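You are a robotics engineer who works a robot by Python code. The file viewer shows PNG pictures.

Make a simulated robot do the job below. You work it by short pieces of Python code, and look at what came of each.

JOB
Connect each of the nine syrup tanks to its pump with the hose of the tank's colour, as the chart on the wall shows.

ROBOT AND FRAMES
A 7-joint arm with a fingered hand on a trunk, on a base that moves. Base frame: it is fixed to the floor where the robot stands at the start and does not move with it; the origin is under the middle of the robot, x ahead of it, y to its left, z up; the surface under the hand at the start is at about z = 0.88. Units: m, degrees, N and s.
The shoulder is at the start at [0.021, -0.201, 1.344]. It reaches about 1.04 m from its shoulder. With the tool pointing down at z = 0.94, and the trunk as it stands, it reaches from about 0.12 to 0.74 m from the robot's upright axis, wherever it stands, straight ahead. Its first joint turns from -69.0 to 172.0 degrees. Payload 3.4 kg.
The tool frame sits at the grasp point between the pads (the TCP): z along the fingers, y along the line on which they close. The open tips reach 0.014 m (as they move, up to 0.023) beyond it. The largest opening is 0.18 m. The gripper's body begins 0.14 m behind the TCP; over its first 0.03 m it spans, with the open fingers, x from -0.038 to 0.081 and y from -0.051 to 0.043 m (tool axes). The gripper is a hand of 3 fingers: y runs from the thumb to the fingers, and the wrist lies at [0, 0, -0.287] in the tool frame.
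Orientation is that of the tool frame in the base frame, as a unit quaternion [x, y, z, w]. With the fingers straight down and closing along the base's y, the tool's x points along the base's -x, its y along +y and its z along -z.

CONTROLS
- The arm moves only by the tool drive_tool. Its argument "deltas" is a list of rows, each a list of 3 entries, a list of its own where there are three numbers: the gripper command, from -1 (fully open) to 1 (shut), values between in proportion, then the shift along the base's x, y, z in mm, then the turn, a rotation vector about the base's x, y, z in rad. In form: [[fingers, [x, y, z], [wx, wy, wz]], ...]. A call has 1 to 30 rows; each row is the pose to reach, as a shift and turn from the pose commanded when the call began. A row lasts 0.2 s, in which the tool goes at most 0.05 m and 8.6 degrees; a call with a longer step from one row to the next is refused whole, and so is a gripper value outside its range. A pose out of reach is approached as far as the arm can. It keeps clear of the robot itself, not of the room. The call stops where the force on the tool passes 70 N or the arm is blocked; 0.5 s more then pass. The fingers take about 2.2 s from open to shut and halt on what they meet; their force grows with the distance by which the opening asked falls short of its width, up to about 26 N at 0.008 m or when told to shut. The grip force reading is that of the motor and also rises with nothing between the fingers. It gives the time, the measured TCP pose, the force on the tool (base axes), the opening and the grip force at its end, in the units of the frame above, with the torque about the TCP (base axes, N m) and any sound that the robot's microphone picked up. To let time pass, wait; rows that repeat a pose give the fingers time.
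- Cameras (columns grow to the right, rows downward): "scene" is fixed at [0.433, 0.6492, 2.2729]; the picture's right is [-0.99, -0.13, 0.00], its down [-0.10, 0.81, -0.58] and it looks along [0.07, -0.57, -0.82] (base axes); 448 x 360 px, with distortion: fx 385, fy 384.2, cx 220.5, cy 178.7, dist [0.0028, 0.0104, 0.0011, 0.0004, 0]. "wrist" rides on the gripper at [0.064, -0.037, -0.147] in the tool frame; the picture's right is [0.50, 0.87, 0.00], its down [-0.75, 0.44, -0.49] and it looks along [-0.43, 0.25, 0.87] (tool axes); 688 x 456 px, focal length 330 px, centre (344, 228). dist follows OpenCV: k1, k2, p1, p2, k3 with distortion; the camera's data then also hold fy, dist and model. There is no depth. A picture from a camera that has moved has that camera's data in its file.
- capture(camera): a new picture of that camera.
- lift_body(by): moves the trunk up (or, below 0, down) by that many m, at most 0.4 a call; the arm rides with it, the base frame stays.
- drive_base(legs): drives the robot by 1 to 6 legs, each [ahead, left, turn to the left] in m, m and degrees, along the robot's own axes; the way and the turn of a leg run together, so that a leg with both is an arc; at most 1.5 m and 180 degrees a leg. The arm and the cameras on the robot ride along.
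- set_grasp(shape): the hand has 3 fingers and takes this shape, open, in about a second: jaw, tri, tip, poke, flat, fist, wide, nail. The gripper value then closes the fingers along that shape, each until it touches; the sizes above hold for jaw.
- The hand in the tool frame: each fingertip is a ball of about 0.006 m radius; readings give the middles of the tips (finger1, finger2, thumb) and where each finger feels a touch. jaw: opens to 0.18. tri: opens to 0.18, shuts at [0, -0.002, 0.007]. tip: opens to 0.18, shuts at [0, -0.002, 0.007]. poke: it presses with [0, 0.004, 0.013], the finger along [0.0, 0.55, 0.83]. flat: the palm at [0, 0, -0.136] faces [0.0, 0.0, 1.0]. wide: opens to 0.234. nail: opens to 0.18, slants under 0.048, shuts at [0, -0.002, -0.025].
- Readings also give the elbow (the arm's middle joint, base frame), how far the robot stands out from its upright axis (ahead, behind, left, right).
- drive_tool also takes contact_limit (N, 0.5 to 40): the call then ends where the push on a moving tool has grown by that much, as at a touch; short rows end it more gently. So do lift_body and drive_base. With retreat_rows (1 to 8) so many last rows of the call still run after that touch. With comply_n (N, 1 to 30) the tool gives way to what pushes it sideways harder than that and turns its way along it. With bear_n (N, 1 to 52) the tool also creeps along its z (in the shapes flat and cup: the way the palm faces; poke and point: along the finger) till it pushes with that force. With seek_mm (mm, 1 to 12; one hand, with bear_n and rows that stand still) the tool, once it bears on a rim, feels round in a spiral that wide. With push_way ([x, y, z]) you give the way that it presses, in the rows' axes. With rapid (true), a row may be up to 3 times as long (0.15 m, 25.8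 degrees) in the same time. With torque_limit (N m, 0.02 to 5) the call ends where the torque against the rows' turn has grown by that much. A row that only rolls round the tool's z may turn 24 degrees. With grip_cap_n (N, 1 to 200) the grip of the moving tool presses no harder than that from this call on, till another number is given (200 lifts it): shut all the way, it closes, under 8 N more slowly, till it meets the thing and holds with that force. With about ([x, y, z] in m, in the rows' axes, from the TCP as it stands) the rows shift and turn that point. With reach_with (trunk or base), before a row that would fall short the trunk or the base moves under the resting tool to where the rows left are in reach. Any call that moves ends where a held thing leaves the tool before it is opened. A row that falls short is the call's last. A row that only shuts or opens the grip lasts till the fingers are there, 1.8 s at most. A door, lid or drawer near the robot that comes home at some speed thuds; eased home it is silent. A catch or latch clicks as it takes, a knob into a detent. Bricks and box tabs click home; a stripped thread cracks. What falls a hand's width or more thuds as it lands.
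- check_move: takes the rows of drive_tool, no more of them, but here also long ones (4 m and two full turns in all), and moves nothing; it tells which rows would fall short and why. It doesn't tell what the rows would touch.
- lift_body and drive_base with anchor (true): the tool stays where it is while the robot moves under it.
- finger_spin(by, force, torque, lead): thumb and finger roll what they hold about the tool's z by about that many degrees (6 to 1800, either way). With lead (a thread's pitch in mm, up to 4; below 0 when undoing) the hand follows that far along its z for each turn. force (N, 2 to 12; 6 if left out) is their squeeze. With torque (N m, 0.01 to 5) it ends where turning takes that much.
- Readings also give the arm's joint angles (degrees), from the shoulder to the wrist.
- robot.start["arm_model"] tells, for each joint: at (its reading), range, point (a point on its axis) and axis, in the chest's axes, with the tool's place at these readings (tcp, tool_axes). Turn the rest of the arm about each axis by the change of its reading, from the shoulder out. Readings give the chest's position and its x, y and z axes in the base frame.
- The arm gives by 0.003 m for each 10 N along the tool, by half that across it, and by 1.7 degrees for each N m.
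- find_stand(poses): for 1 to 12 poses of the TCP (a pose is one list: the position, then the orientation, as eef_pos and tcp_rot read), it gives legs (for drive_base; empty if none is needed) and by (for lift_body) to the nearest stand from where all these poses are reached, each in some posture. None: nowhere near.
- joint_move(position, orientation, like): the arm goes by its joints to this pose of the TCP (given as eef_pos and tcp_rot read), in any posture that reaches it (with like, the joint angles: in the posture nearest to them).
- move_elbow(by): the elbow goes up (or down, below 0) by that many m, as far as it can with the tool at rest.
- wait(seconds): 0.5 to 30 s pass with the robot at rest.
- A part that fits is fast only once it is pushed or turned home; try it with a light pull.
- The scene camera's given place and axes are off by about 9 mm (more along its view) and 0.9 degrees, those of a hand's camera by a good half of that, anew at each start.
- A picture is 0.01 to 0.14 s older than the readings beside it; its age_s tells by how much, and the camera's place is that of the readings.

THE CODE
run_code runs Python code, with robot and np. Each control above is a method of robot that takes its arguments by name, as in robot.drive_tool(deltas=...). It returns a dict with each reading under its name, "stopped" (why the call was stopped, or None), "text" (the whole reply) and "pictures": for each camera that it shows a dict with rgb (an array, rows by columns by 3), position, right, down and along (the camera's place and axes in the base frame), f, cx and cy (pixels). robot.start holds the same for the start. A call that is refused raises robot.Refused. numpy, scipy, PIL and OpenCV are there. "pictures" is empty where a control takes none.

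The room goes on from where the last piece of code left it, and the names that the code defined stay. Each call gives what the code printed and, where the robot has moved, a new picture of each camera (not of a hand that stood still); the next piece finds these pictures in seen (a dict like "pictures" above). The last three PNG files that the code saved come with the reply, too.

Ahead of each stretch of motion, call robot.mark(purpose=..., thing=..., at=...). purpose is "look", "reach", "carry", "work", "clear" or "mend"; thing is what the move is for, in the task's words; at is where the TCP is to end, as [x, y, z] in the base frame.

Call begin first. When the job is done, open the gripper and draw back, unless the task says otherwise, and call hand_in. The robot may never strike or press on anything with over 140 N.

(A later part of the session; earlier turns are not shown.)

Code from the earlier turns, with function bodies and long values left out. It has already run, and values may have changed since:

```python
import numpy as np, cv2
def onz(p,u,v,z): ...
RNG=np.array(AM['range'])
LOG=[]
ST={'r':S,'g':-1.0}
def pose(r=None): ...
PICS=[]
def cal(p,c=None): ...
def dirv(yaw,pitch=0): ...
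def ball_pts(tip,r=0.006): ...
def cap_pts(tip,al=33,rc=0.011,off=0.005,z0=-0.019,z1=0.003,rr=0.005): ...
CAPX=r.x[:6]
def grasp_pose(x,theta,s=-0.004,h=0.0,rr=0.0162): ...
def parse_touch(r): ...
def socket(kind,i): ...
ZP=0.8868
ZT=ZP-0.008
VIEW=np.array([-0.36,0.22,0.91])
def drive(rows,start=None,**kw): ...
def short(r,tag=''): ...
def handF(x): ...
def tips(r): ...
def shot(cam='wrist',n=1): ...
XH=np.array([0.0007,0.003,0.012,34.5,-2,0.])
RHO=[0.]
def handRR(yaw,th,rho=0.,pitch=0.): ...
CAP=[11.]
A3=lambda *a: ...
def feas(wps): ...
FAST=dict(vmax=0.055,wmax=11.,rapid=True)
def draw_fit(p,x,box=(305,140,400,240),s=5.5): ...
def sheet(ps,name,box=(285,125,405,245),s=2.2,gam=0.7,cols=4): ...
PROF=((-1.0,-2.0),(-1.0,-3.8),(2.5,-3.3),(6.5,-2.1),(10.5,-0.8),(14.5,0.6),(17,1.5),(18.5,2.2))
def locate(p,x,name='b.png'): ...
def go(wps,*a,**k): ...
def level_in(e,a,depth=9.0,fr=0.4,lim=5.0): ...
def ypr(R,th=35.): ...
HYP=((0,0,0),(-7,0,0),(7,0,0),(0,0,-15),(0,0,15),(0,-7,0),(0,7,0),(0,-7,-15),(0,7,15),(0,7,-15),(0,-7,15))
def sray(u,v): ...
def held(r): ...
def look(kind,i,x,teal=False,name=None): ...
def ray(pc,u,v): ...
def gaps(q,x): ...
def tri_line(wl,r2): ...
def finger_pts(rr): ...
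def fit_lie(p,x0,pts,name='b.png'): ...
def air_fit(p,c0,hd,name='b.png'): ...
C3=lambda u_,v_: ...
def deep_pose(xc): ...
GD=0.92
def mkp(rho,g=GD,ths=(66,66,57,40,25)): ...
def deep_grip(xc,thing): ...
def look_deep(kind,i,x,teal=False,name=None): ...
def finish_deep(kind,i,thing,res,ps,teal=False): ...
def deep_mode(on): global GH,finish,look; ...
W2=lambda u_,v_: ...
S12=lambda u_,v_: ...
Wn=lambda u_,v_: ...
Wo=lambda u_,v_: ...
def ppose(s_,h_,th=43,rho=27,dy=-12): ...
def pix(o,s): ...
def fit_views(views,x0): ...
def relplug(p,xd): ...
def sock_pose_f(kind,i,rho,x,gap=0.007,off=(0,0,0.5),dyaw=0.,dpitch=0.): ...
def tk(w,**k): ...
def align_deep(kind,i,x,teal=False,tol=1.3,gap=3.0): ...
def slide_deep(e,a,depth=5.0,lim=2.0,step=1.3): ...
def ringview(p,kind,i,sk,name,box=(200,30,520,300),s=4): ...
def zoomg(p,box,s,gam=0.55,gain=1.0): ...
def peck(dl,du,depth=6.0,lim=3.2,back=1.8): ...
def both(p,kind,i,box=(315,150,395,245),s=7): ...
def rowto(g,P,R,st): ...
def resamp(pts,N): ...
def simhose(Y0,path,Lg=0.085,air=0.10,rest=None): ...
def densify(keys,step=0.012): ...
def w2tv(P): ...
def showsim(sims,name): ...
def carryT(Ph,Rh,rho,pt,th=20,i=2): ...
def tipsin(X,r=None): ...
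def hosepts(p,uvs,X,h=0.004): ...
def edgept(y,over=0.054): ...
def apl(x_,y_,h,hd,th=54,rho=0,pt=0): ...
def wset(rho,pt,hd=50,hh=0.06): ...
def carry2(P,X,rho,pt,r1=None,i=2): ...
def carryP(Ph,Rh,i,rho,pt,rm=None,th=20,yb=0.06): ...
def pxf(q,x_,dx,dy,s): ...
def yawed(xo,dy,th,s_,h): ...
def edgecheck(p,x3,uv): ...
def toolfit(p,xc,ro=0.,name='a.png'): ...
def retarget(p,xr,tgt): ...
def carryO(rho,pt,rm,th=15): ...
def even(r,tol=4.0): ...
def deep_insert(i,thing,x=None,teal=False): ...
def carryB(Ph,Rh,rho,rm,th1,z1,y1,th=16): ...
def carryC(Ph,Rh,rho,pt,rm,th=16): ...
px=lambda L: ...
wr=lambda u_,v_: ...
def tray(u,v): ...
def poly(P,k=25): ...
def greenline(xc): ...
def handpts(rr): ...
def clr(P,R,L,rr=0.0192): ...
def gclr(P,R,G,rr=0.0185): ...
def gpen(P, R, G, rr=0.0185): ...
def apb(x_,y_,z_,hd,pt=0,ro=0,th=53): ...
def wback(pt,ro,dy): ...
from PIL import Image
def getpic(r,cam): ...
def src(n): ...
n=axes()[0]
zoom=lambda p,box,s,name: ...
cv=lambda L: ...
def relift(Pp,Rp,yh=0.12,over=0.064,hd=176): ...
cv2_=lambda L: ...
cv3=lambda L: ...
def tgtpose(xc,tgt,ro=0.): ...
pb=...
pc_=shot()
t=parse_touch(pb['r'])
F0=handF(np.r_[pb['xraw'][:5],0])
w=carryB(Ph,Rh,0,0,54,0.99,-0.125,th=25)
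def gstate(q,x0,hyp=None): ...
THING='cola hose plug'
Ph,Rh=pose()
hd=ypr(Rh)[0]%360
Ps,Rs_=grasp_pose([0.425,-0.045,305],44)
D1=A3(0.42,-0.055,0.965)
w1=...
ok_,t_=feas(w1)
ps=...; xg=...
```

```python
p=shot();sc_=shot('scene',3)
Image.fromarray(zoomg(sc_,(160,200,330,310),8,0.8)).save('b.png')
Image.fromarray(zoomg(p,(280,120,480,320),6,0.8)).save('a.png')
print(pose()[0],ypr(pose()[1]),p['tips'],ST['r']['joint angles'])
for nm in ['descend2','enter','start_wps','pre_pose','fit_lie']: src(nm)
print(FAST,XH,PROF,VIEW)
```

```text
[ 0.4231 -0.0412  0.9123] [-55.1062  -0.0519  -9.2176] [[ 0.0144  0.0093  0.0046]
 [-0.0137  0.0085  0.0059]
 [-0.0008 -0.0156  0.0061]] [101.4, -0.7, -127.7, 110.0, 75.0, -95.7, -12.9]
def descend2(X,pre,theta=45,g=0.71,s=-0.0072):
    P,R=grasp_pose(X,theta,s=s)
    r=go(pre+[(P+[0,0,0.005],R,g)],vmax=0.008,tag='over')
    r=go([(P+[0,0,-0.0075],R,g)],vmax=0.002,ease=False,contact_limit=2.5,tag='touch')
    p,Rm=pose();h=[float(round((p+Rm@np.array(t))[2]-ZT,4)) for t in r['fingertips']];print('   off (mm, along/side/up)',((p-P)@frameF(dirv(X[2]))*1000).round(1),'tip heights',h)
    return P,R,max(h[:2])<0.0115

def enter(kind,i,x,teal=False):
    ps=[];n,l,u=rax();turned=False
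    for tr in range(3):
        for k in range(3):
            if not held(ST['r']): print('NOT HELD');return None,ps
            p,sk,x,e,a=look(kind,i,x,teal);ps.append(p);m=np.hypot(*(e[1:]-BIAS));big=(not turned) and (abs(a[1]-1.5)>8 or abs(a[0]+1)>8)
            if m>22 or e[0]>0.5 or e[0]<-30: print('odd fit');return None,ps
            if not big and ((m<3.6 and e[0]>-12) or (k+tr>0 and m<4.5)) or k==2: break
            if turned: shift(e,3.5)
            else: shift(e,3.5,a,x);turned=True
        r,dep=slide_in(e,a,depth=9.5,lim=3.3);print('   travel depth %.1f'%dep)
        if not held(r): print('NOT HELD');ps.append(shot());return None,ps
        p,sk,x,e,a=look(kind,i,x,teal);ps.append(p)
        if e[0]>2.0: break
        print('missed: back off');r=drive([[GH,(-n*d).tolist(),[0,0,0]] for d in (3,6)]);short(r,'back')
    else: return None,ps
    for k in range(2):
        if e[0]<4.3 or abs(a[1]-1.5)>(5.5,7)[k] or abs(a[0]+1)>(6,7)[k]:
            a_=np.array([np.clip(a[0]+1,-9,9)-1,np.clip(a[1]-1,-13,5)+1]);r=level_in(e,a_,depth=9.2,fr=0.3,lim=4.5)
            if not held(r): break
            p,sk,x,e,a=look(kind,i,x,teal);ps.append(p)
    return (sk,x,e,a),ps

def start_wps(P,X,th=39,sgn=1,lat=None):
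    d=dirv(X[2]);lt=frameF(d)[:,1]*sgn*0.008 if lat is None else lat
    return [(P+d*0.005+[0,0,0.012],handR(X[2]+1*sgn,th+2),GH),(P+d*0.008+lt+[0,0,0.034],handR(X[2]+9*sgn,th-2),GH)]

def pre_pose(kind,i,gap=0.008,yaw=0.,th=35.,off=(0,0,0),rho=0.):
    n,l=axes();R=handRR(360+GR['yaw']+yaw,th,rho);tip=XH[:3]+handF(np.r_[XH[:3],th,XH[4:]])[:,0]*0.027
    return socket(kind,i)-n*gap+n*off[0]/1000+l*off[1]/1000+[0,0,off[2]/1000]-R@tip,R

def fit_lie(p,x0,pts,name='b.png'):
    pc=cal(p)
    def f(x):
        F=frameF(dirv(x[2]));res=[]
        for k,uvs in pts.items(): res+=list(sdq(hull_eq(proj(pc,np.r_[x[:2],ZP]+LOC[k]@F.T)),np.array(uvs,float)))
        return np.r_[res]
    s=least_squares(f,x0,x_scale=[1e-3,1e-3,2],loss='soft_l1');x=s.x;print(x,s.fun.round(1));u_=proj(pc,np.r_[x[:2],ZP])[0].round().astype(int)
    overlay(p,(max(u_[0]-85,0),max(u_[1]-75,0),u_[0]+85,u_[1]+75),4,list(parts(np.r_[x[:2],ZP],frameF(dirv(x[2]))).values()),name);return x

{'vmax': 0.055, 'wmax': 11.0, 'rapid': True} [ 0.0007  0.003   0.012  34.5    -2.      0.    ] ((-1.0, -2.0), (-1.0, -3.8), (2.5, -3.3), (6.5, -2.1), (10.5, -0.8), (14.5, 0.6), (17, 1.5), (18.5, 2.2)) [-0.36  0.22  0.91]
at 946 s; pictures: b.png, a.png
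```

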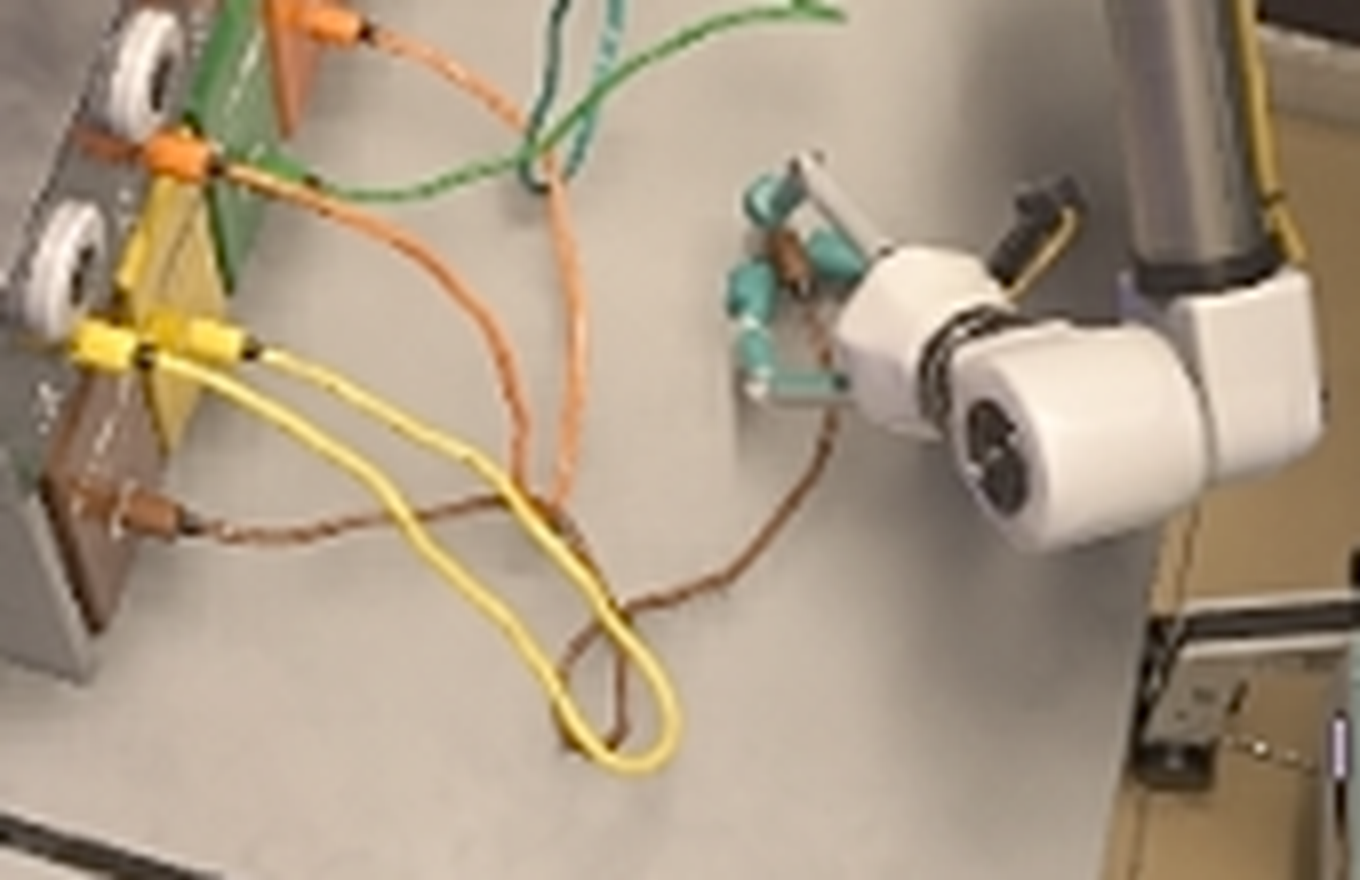

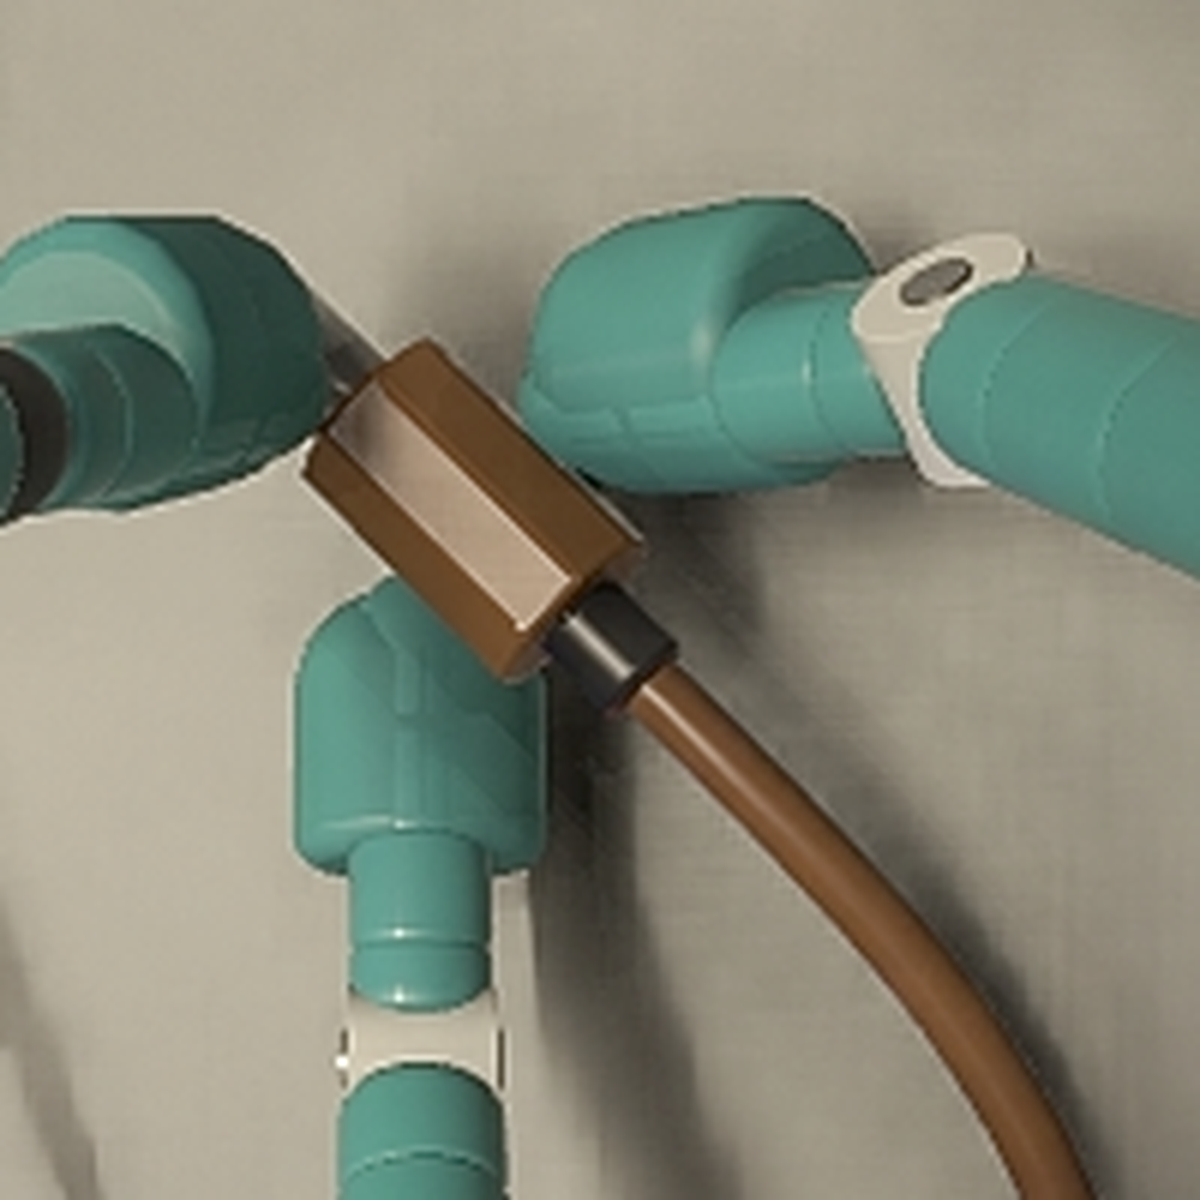

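```python
xg,free,hf=gstate(p,np.r_[0.0,0.005,0.004,50,-2,0],hyp=[(dt,0,ro) for dt in (-6,0,6) for ro in (0,11,22,33)])
Image.fromarray(draw_fit(p,p['xraw'],(290,130,430,270),7)).save('a.png')
print(gaps(p,p['xraw']),gaps(p,xg))
def pinfree(x,tp):
    F0=handF(np.r_[x[:5],0]);return [round(27-((np.vstack([cap_pts(t,*CAPX),ball_pts(t)])-x[:3])@F0[:,0]).max()*1000,1) for t in tp]
for i in (294,296,316,326,333,334,335,346,347):
    q=PICS[i];print(i,(q['xraw'][:3]*1000).round(1),q['xraw'][3].round(),pinfree(q['xraw'],q['tips']),((q['tips'][:2]-q['xraw'][:3])@handF(np.r_[q['xraw'][:5],0])*1000).mean(0).round(1))
print(ST['r']['text'])
```

```text
t 946.2 x [0.9 6.4 3.9] [54.4 -3.3 12.2] (216, 0.43) pin free -8.6 fingers [-1.3  0.4 -2.5] touch [[-1.1, -7.2, -1.3], None, None]
[-0.2627  0.0998  0.7028] [-0.2627  0.0998  0.7028]
294 [0.6 0.1 6.5] 28.0 [np.float64(20.3), np.float64(21.3), np.float64(8.7)] [-2.7  1.5 -4.6]
296 [-0.3  1.4  6.6] 27.0 [np.float64(20.7), np.float64(21.1), np.float64(11.4)] [-2.8  0.3 -3.7]
316 [ 1.2  2.2 11.8] 36.0 [np.float64(25.3), np.float64(25.2), np.float64(11.2)] [-7.1  0.8  1.6]
326 [2.5 0.7 5.8] 27.0 [np.float64(19.6), np.float64(20.5), np.float64(9.4)] [-2.1  1.9 -4.1]
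333 [ 2.6 -0.1  6.6] 12.0 [np.float64(20.2), np.float64(20.3), np.float64(14.4)] [-2.9  1.4 -5.9]
334 [3.1 0.4 5.8] 15.0 [np.float64(20.4), np.float64(19.9), np.float64(13.7)] [-2.5  1.9 -5.8]
335 [2.6 0.2 7.4] 15.0 [np.float64(22.6), np.float64(20.9), np.float64(15.1)] [-4.   1.8 -6.1]
346 [2.5 0.8 9.1] 13.0 [np.float64(22.3), np.float64(22.8), np.float64(16.0)] [-5.   0.7 -4.8]
347 [3.  0.7 8.6] 17.0 [np.float64(21.8), np.float64(23.8), np.float64(15.4)] [-5.1  1.3 -4.1]
time: 946.2
eef_pos: [0.4231, -0.0412, 0.9123]
tcp_rot: [-0.276, 0.879, -0.371, 0.117]
ft_force: [-0.7, -0.4, 0.4]
moment: [0.0, 0.02, -0.01]
gripper_width: 0.0273
grip_force: 0.1
shape: jaw
fingertips: [[0.0144, 0.0093, 0.0046], [-0.0137, 0.0085, 0.0059], [-0.0008, -0.0156, 0.0061]]
touch: [[0.008, 0.0084, 0.0041], -, -]
joint angles: [101.4, -0.7, -127.7, 110.0, 75.0, -95.7, -12.9]
elbow: [0.2971, -0.1696, 1.3266]
joints allow a turn about the tool's z of: [190.0, -160.0]
trunk travel left (down, up): [-0.385, 0.157]
robot x, y, heading: [-0.1074, -0.0032, 0.3]
stands out: [0.557, 0.275, 0.238, 0.274]
chest position: [-0.0996, -0.0025, 1.2798]
chest axes: [[0.9997, 0.0, -0.0231], [0.0, 1.0, 0.0017], [0.0231, -0.0017, 0.9997]]
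at 946 s; pictures: a.png
```

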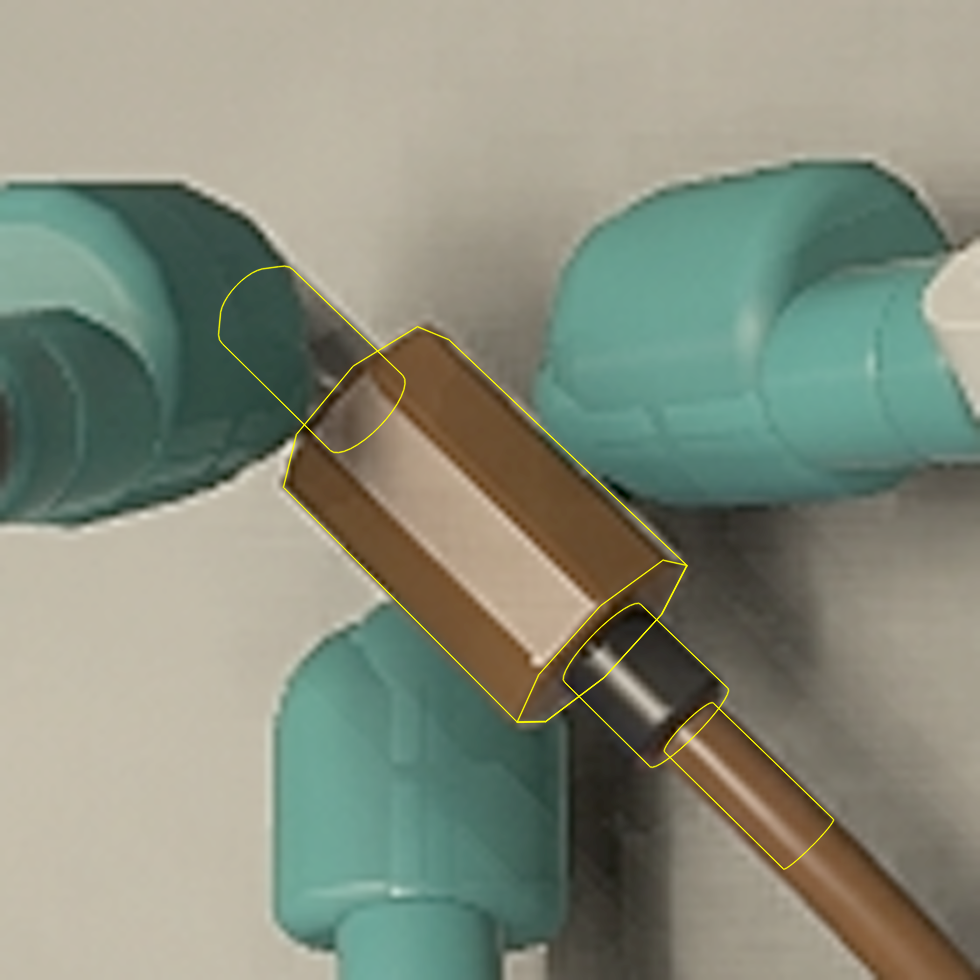

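```python
Ph,Rh=pose();cT=np.array([0,0.0088,0.005]);cW=Ph+Rh@cT;hd=305.0
print('hand pitch',np.degrees(np.arcsin(-Rh[2,2])),'tips above counter',(cW[2]-ZT)*1000)
def tilt(th,dz=0.,hd_=hd,back=0.):
    R=handRR(hd_,th);return cW+[0,0,dz]-dirv(hd)*back-R@cT,R
def wpump(P0,xg,dth=-3):
    P1,R1=sock_pose_f('pump',3,0,np.r_[xg[:3],xg[3]+dth,xg[4],0],gap=0.007,off=(-0.7,-1.9,1.5));t_=xg[3]+dth
    return [(P0+[0.004,-0.004,0.03],handRR(309,22,0),GD),(A3(0.45,-0.05,1.05),handRR(322,24,0),GD),(A3(0.505,-0.042,1.128),handRR(335,t_,0),GD),(P1-n*0.06+[0,0,0.012],handRR(347,t_,0),GD),(P1-n*0.02+[0,0,0.003],R1,GD),(P1,R1,GD)]
for th in (24,21,18,15):
    Pt,Rt_=tilt(th);Qf=Pt+finger_pts(0.0165)@Rt_.T
    print(th,'finger low %.1f'%((Qf[:,2].min()-ZT)*1000),'wrist z %.3f'%(Pt-Rt_[:,2]*0.287)[2],end=' ');Q=tk([(Pt,Rt_,0.69)]+wpump(Pt,np.r_[0.001,0.002,0.006,28,-3,0]),vmax=0.045,wmax=8.4)
Pt,Rt_=tilt(19);print(feas([(Pt,Rt_,0.69)]+wpump(Pt,np.r_[0.001,0.002,0.006,28,-3,0])))
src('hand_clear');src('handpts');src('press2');print(HYP)
```

```text
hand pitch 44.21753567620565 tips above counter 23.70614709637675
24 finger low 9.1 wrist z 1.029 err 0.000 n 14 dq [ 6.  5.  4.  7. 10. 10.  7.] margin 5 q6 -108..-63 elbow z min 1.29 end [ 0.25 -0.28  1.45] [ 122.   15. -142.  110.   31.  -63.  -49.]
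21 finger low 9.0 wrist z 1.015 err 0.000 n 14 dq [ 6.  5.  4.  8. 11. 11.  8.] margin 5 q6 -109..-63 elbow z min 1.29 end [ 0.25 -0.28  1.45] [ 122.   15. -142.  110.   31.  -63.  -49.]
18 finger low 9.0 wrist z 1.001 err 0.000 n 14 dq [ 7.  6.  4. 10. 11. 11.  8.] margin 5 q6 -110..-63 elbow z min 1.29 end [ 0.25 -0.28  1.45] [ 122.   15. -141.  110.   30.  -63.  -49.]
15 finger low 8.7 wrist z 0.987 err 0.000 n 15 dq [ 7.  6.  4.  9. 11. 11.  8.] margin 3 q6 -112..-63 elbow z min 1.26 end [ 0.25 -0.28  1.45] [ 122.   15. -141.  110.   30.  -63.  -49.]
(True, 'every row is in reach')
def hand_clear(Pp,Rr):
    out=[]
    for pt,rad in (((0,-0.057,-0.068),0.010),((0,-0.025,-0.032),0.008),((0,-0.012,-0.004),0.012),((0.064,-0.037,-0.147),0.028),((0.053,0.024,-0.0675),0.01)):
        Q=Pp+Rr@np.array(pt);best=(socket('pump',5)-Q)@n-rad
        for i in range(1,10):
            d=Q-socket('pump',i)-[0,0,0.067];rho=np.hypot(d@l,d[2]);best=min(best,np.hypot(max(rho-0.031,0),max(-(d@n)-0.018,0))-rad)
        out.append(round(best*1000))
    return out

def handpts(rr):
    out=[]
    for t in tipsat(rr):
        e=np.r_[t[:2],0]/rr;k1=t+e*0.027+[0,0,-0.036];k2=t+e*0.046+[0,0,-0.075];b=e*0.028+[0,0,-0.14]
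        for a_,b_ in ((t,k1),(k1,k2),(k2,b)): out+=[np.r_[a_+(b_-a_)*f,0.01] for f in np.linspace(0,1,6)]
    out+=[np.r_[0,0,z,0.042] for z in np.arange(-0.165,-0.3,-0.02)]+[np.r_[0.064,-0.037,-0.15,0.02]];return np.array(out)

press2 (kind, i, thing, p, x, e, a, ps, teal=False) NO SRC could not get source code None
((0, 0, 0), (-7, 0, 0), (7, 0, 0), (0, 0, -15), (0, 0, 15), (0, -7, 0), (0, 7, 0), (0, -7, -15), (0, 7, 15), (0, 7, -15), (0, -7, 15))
at 946 s; pictures: scene, wrist
```

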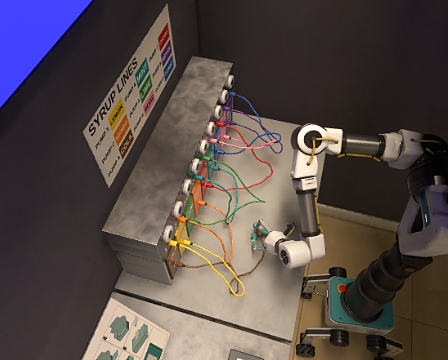

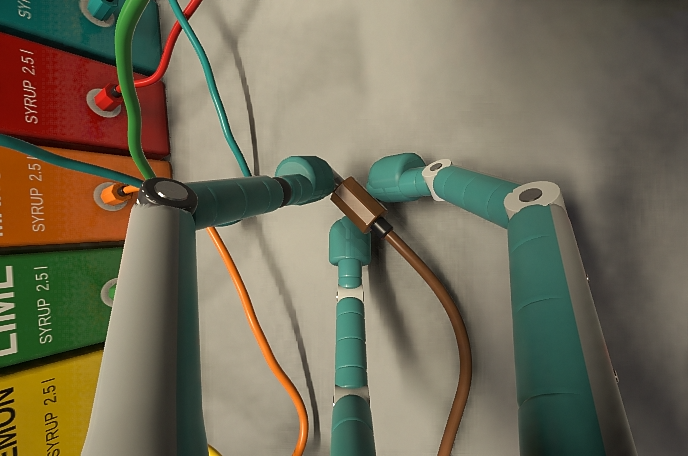

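```python
deep_mode(True);Z=[0,0,0]
Pt,Rt_=tilt(18.5)
robot.mark(purpose='reach',thing=THING,at=Pt.tolist())
r=go([(*tilt(31),0.69),(Pt,Rt_,0.69)],vmax=0.03,wmax=7,tag='tilt');tips(r)
q0=shot();ps=[q0];state='none'
r=drive([[g_,Z,Z] for g_ in (0.78,0.86,GD,GD)],grip_cap_n=13);short(r,'close');tips(r);CAP[0]=13
q=shot();ps.append(q)
if held(r):
    xg,free,hf=gstate(q,np.r_[0.001,0.002,0.005,30,-3,0],hyp=[(dt,0,ro) for dt in (-5,5) for ro in (0,22)])
    if free>4 and hf[2]<-0.5 and all(b is not None for b in parse_touch(r)) and q['fit'][0]>120:
        w=wpump(pose()[0],xg)
        robot.mark(purpose='carry',thing=THING,at=(w[-1][0]+n*0.02).tolist())
        r=go(w,vmax=0.045,wmax=8.4,tag='to pump');tips(r);state='at pump'
        if not r['stopped']:
            res,ps2=align_deep('pump',3,xg,False,tol=1.9);ps+=ps2
            if res is not None:
                sk,x,e,a=res;robot.mark(purpose='work',thing=THING,at=(pose()[0]+n*0.018).tolist())
                r,dep=slide_deep(e,a,depth=7.5,lim=3.0,step=1.8);q,sk,x,e,a=look('pump',3,x,False);ps.append(q);state='slid'
                if dep>2 and e[0]>2.5 and np.hypot(*e[1:])<3.2 and held(r):
                    state='in'
                    if abs(a[1]-1)>4 or abs(a[0]+1)>4 or e[0]<5:
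                        r=level_in(e,np.array([np.clip(a[0]+1,-9,9)-1,np.clip(a[1]-1,-9,5)+1]),depth=8.8,fr=0.35,lim=4.5);q,sk,x,e,a=look('pump',3,x,False);ps.append(q)
                    free=pinfree(x,q['tips'])[2];hf=((q['tips'][:2]-x[:3])@handF(np.r_[x[:5],0])*1000).mean(0);print('free',free,'fingers',hf.round(1))
                    if free>=10.5 and hf[2]<-1.5 and even(r):
                        ok,x=finish_deep('pump',3,THING,(sk,x,e,a),ps,False);state='pressed %s'%ok
                    elif e[0]>=5.5:
                        r=drive([[0.77,Z,Z],[0.74,Z,Z],[0.72,Z,Z]]);short(r,'loosen');tips(r);ps.append(shot());state='loose in socket'
print(state)
sheet(ps[-8:],'a.png',cols=min(4,len(ps)),s=2.5,box=(290,130,430,270))
```

```text
tilt t 947.7 pos [0.419, -0.0378, 0.9135] F [-0.1, 0.5, 0.6] w 0.0279 grip 0.2 ['touch: [[0.0082, 0.006, 0.0048], -, -]'] 
   tips [[12.4, 7.5, 4.9], [-14.3, 8.4, 4.6], [-1.0, -14.8, 5.4]] D 22.8
close t 950.3 pos [0.4192, -0.0378, 0.9133] F [0.0, -0.9, 0.5] w 0.0069 grip 0.0 ['mean force: [-0.04, -0.15, 0.05]'] 
   tips [[5.6, 3.1, 6.6], [-7.2, 4.2, 6.5], [-0.3, -9.8, 7.8]] D 13.4
none
at 950 s; pictures: scene, wrist, a.png
```

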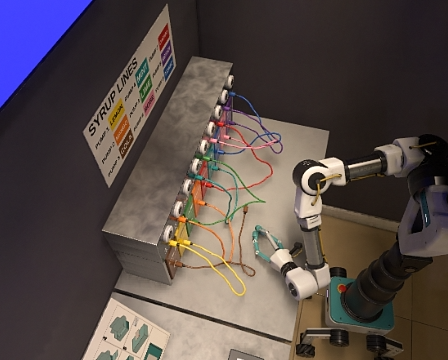

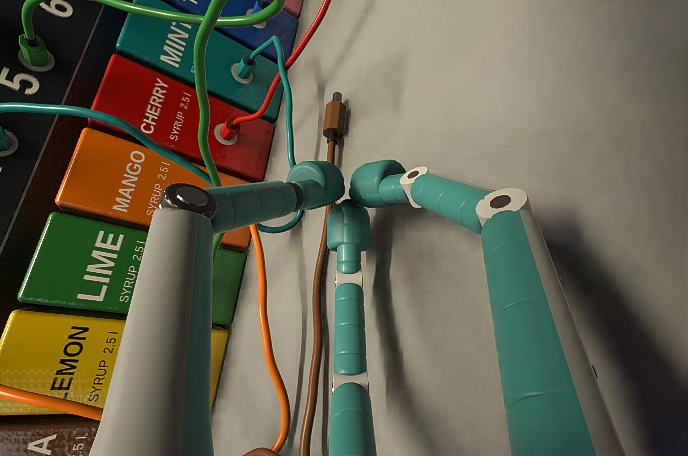

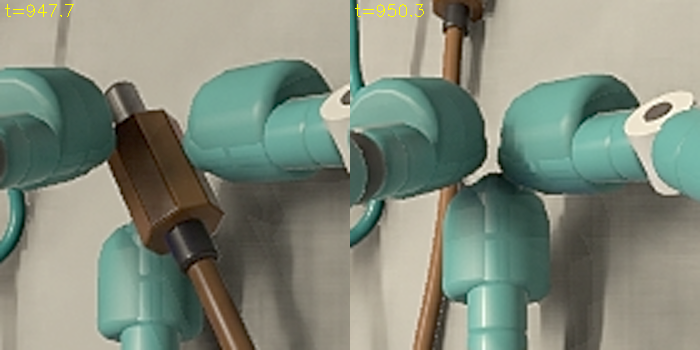

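```python
p=shot();sc_=shot('scene',4)
Image.fromarray(zoomg(sc_,(170,170,320,305),8,0.8)).save('b.png')
Image.fromarray(zoomg(p,(180,0,420,260),5,0.8)).save('a.png')
print(LOG[-1]['text'])
X0=onz(cal(p),335,120,ZP);X1=onz(cal(p),337,95,ZP);print(X0,np.degrees(np.arctan2(*(X1-X0)[1::-1]))%360)
X=locate(p,np.r_[X0[:2],np.degrees(np.arctan2(*(X1-X0)[1::-1]))%360],'c.png')
```

```text
time: 950.3
eef_pos: [0.4192, -0.0378, 0.9133]
tcp_rot: [-0.245, 0.773, -0.558, 0.175]
ft_force: [0.0, -0.9, 0.5]
mean force: [-0.04, -0.15, 0.05]
moment: [0.01, -0.01, -0.03]
gripper_width: 0.0069
grip_force: 0.0
shape: jaw
fingertips: [[0.0056, 0.0031, 0.0066], [-0.0072, 0.0042, 0.0065], [-0.0003, -0.0098, 0.0078]]
joint angles: [93.7, -17.1, -139.1, 98.1, 75.8, -111.6, -5.7]
elbow: [0.2783, -0.0685, 1.2697]
joints allow a turn about the tool's z of: [180.0, -160.0]
trunk travel left (down, up): [-0.385, 0.157]
robot x, y, heading: [-0.1074, -0.0032, 0.3]
stands out: [0.552, 0.274, 0.245, 0.276]
chest position: [-0.0994, -0.0006, 1.2778]
chest axes: [[0.9997, 0.0, -0.0229], [0.0, 1.0, 0.0008], [0.0229, -0.0008, 0.9997]]
[ 0.4841 -0.1461  0.8868] 271.3447111500479
plug [  0.4919  -0.1582 291.4933] moved [  7.9 -12.1  20.1] rms 1.37 frac 0.56
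at 950 s; pictures: b.png, a.png, c.png
```

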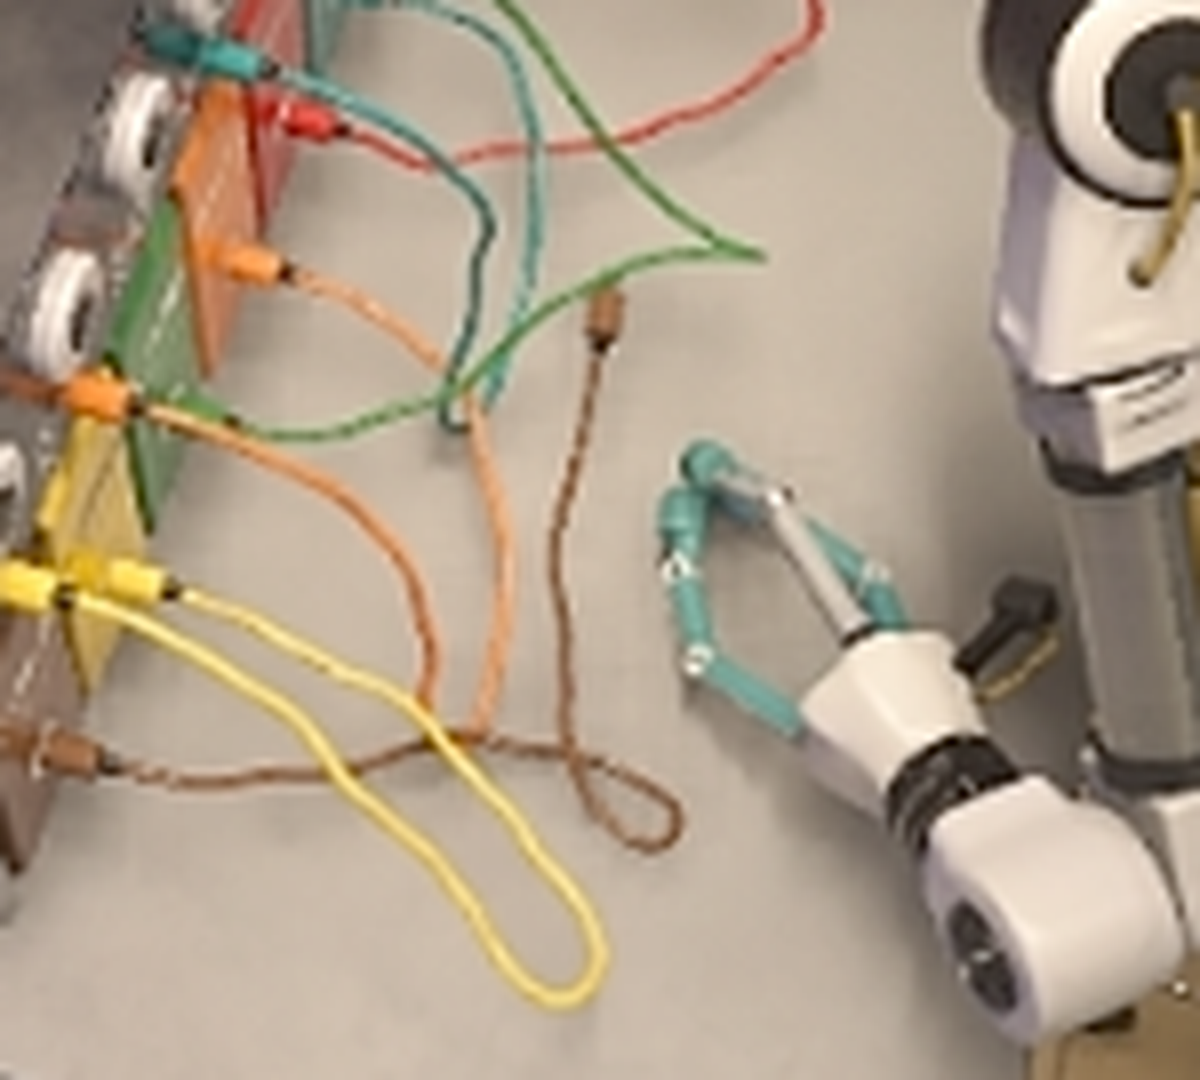

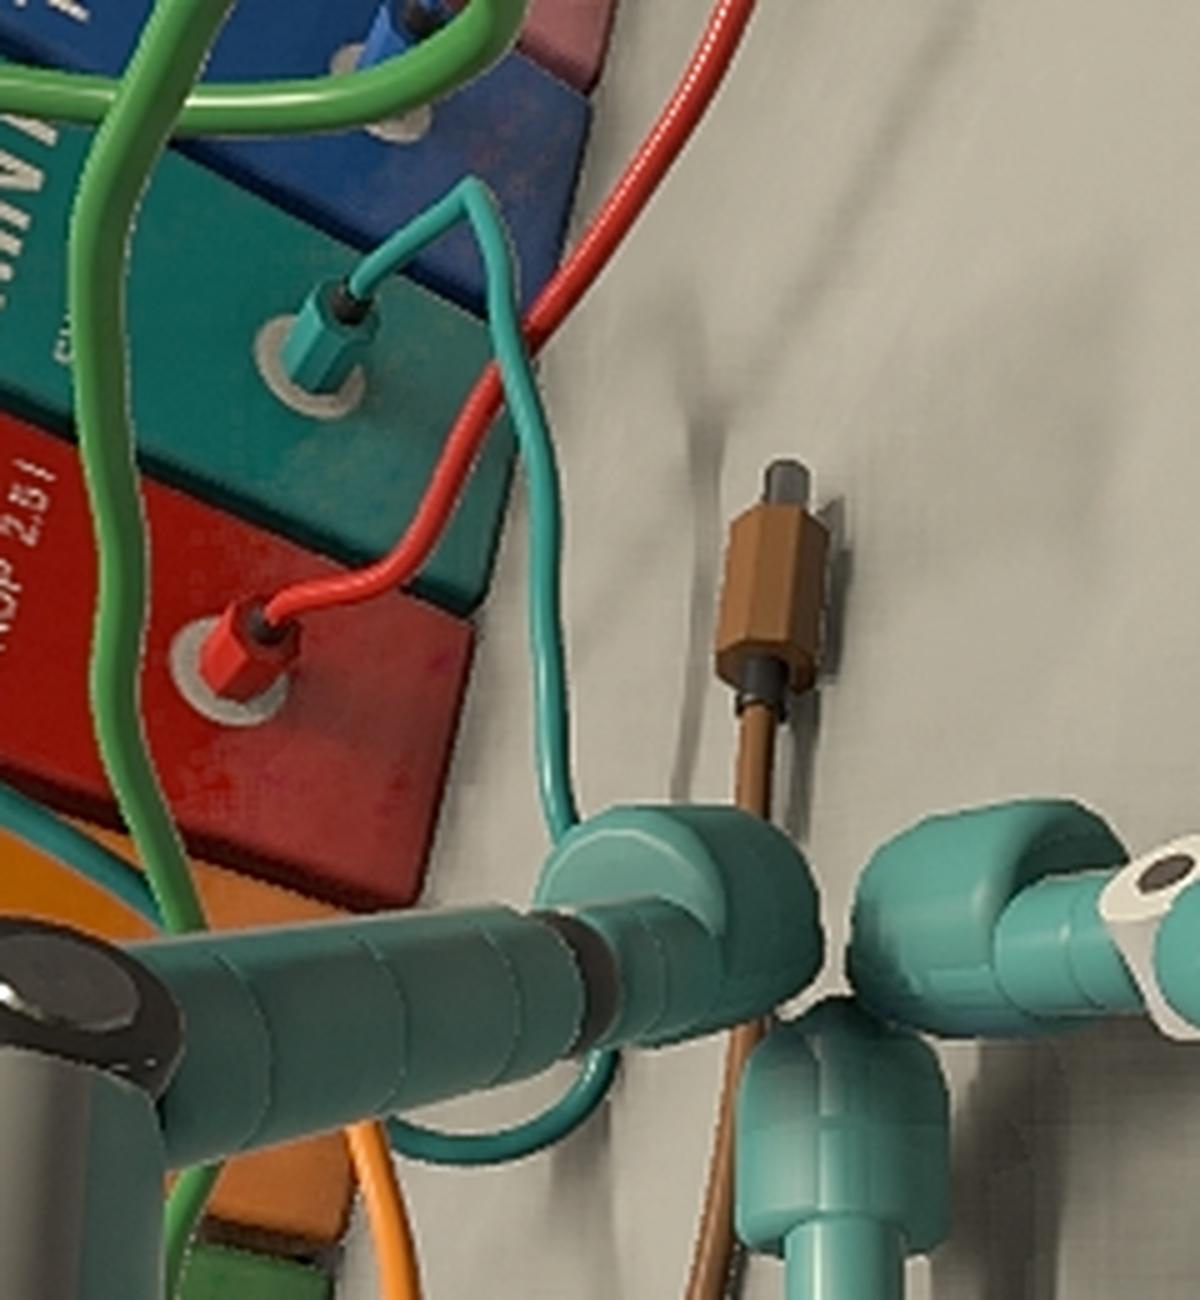

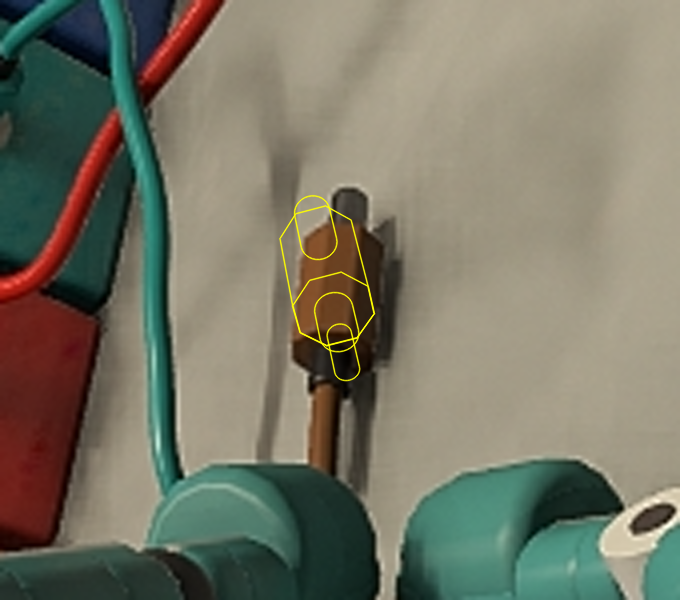

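```python
cv4=lambda L:[((x+.5)/5-.5+180,(y+.5)/5-.5) for x,y in L]
pts={'body':cv4([(727,520),(755,503),(800,505),(828,530),(820,660),(812,688),(716,660),(722,675),(720,590),(826,590)]),'pin':cv4([(768,468),(788,459),(808,470),(765,495),(808,495)]),'col':cv4([(737,705),(786,708),(760,716)])}
xl=fit_views([(p,pts)],np.r_[0.484,-0.14,0.888,271,0,0]);X=fit_lie(p,np.r_[0.484,-0.146,271],pts,'c.png')
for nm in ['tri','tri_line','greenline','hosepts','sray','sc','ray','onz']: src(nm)
idx=[i for i,q in enumerate(PICS) if q['cam']=='wrist' and q['r']['time']>940];print([(i,PICS[i]['r']['time']) for i in idx])
qa=[PICS[i] for i in idx if abs(PICS[i]['r']['time']-941.8)<0.05][0];qb=[PICS[i] for i in idx if abs(PICS[i]['r']['time']-946.2)<0.05][0]
Image.fromarray(np.vstack([np.hstack([qa['rgb'],qb['rgb']]),np.hstack([p['rgb'],PICS[362]['rgb']])])).save('a.png')
```

```text
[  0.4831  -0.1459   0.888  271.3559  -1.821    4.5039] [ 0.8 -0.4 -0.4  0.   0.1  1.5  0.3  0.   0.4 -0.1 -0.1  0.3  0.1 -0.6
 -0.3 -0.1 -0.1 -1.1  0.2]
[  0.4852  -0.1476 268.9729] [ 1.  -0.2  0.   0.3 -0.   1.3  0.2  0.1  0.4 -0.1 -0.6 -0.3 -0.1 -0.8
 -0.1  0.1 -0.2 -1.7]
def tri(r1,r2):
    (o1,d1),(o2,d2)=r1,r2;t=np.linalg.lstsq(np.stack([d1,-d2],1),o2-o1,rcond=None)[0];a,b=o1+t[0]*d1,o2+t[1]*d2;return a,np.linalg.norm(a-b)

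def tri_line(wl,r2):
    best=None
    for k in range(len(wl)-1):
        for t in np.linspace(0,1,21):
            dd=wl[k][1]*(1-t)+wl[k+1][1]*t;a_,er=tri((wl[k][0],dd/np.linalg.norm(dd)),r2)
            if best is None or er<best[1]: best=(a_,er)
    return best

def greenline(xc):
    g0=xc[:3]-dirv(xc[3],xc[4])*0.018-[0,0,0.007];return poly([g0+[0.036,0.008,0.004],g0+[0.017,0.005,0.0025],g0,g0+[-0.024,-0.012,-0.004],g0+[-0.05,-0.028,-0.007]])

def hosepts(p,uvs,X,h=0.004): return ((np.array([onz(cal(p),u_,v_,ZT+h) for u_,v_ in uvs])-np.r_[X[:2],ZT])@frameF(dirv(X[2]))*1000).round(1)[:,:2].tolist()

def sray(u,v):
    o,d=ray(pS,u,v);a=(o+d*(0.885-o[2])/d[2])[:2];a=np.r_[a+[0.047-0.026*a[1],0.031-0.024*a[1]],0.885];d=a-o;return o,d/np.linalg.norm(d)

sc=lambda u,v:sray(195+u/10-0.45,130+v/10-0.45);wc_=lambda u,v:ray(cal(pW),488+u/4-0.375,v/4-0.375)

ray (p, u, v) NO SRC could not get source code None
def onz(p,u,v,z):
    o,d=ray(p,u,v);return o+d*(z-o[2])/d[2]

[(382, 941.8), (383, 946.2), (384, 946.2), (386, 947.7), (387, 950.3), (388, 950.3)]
at 950 s; pictures: c.png, a.png
```

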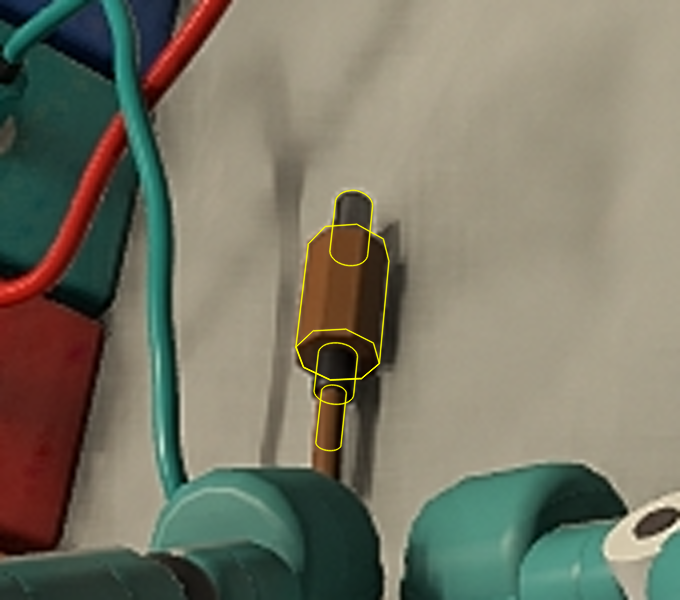

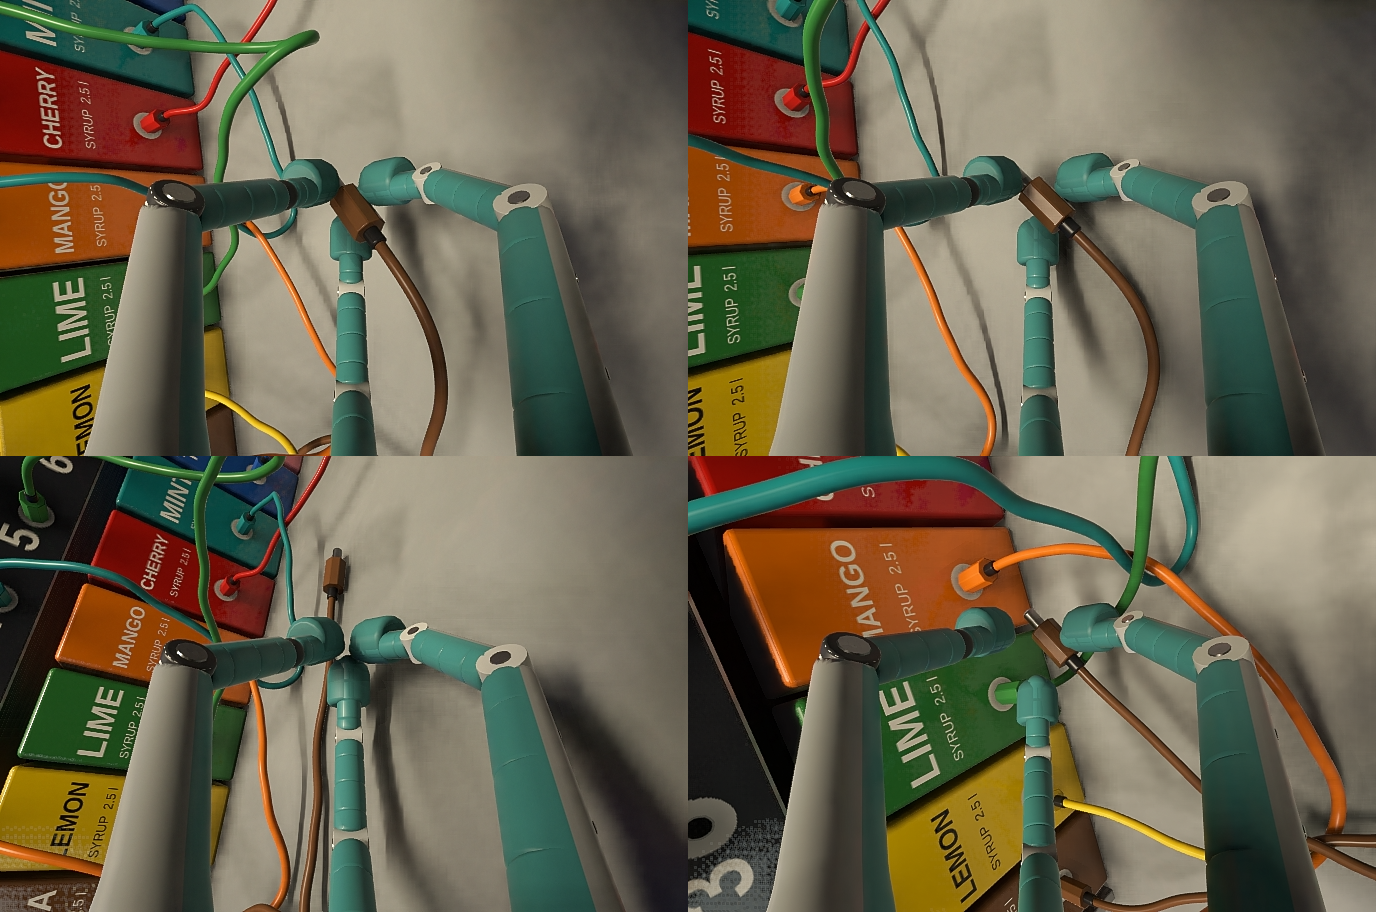

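```python
pS=sc_
S=lambda L:[sray((x+.5)/8-.5+170,(y+.5)/8-.5+170) for x,y in L]
def tl(wl,sl):
    out=[]
    for r2 in sl:
        a_,er=tri_line(wl,r2);out.append(a_);print('  ',a_.round(3),round(er*1000,1))
    return np.array(out)
wa=[ray(cal(qa),*uv) for uv in [(205,293),(228,260),(235,230),(220,175),(224,120),(240,85),(275,55),(305,38),(318,37)]]
print('green lower');GL=tl(wa,S([(370,420),(440,400),(490,365),(540,315),(600,280),(660,258),(720,252),(762,258)]))
wa=[ray(cal(qa),*uv) for uv in [(318,37),(300,45),(250,48),(180,42),(90,30),(0,12)]]
print('green upper');GU=tl(wa,S([(720,243),(660,200),(600,135),(550,65)]))
wa=[ray(cal(qa),*uv) for uv in [(190,20),(215,35),(240,70),(262,125),(283,165),(297,205),(285,230),(260,232),(240,225)]]
print('teal lower');TL=tl(wa,S([(505,50),(535,150),(535,250),(515,340),(490,400),(460,430)]))
wa=[ray(cal(qb),*uv) for uv in [(135,190),(212,232),(245,300),(280,365),(305,410),(300,455)]]
print('orange lower');OL=tl(wa,S([(440,365),(475,420),(500,510),(508,600),(495,690)]))
print(onz(cal(p),*cv4([(745,1050)])[0],ZT+0.004),onz(cal(p),315,400,ZT+0.004))
```

```text
green lower
   [ 0.595 -0.051  0.922] 0.2
   [ 0.56  -0.057  0.94 ] 0.2
   [ 0.538 -0.075  0.948] 0.7
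   [ 0.516 -0.096  0.966] 0.6
   [ 0.489 -0.109  0.982] 0.4
   [ 0.461 -0.118  0.993] 0.0
   [ 0.432 -0.123  0.997] 0.0
   [ 0.412 -0.121  0.999] 0.0
green upper
   [ 0.432 -0.155  0.956] 1.6
   [ 0.465 -0.17   0.963] 0.0
   [ 0.498 -0.179  1.002] 0.0
   [ 0.524 -0.186  1.049] 0.1
teal lower
   [ 0.559 -0.266  0.935] 4.0
   [ 0.535 -0.221  0.919] 0.5
   [ 0.528 -0.165  0.909] 0.9
   [ 0.532 -0.123  0.887] 0.9
   [ 0.537 -0.066  0.928] 0.3
   [ 0.554 -0.076  0.873] 0.1
orange lower
   [ 0.563 -0.078  0.937] 0.8
   [ 0.543 -0.058  0.922] 0.5
   [ 0.525 -0.015  0.916] 1.2
   [0.515 0.028 0.907] 1.0
   [0.515 0.068 0.891] 0.2
[ 0.4879 -0.0675  0.8828] [0.4832 0.0596 0.8828]
at 950 s; pictures: none, as the robot has not moved
```

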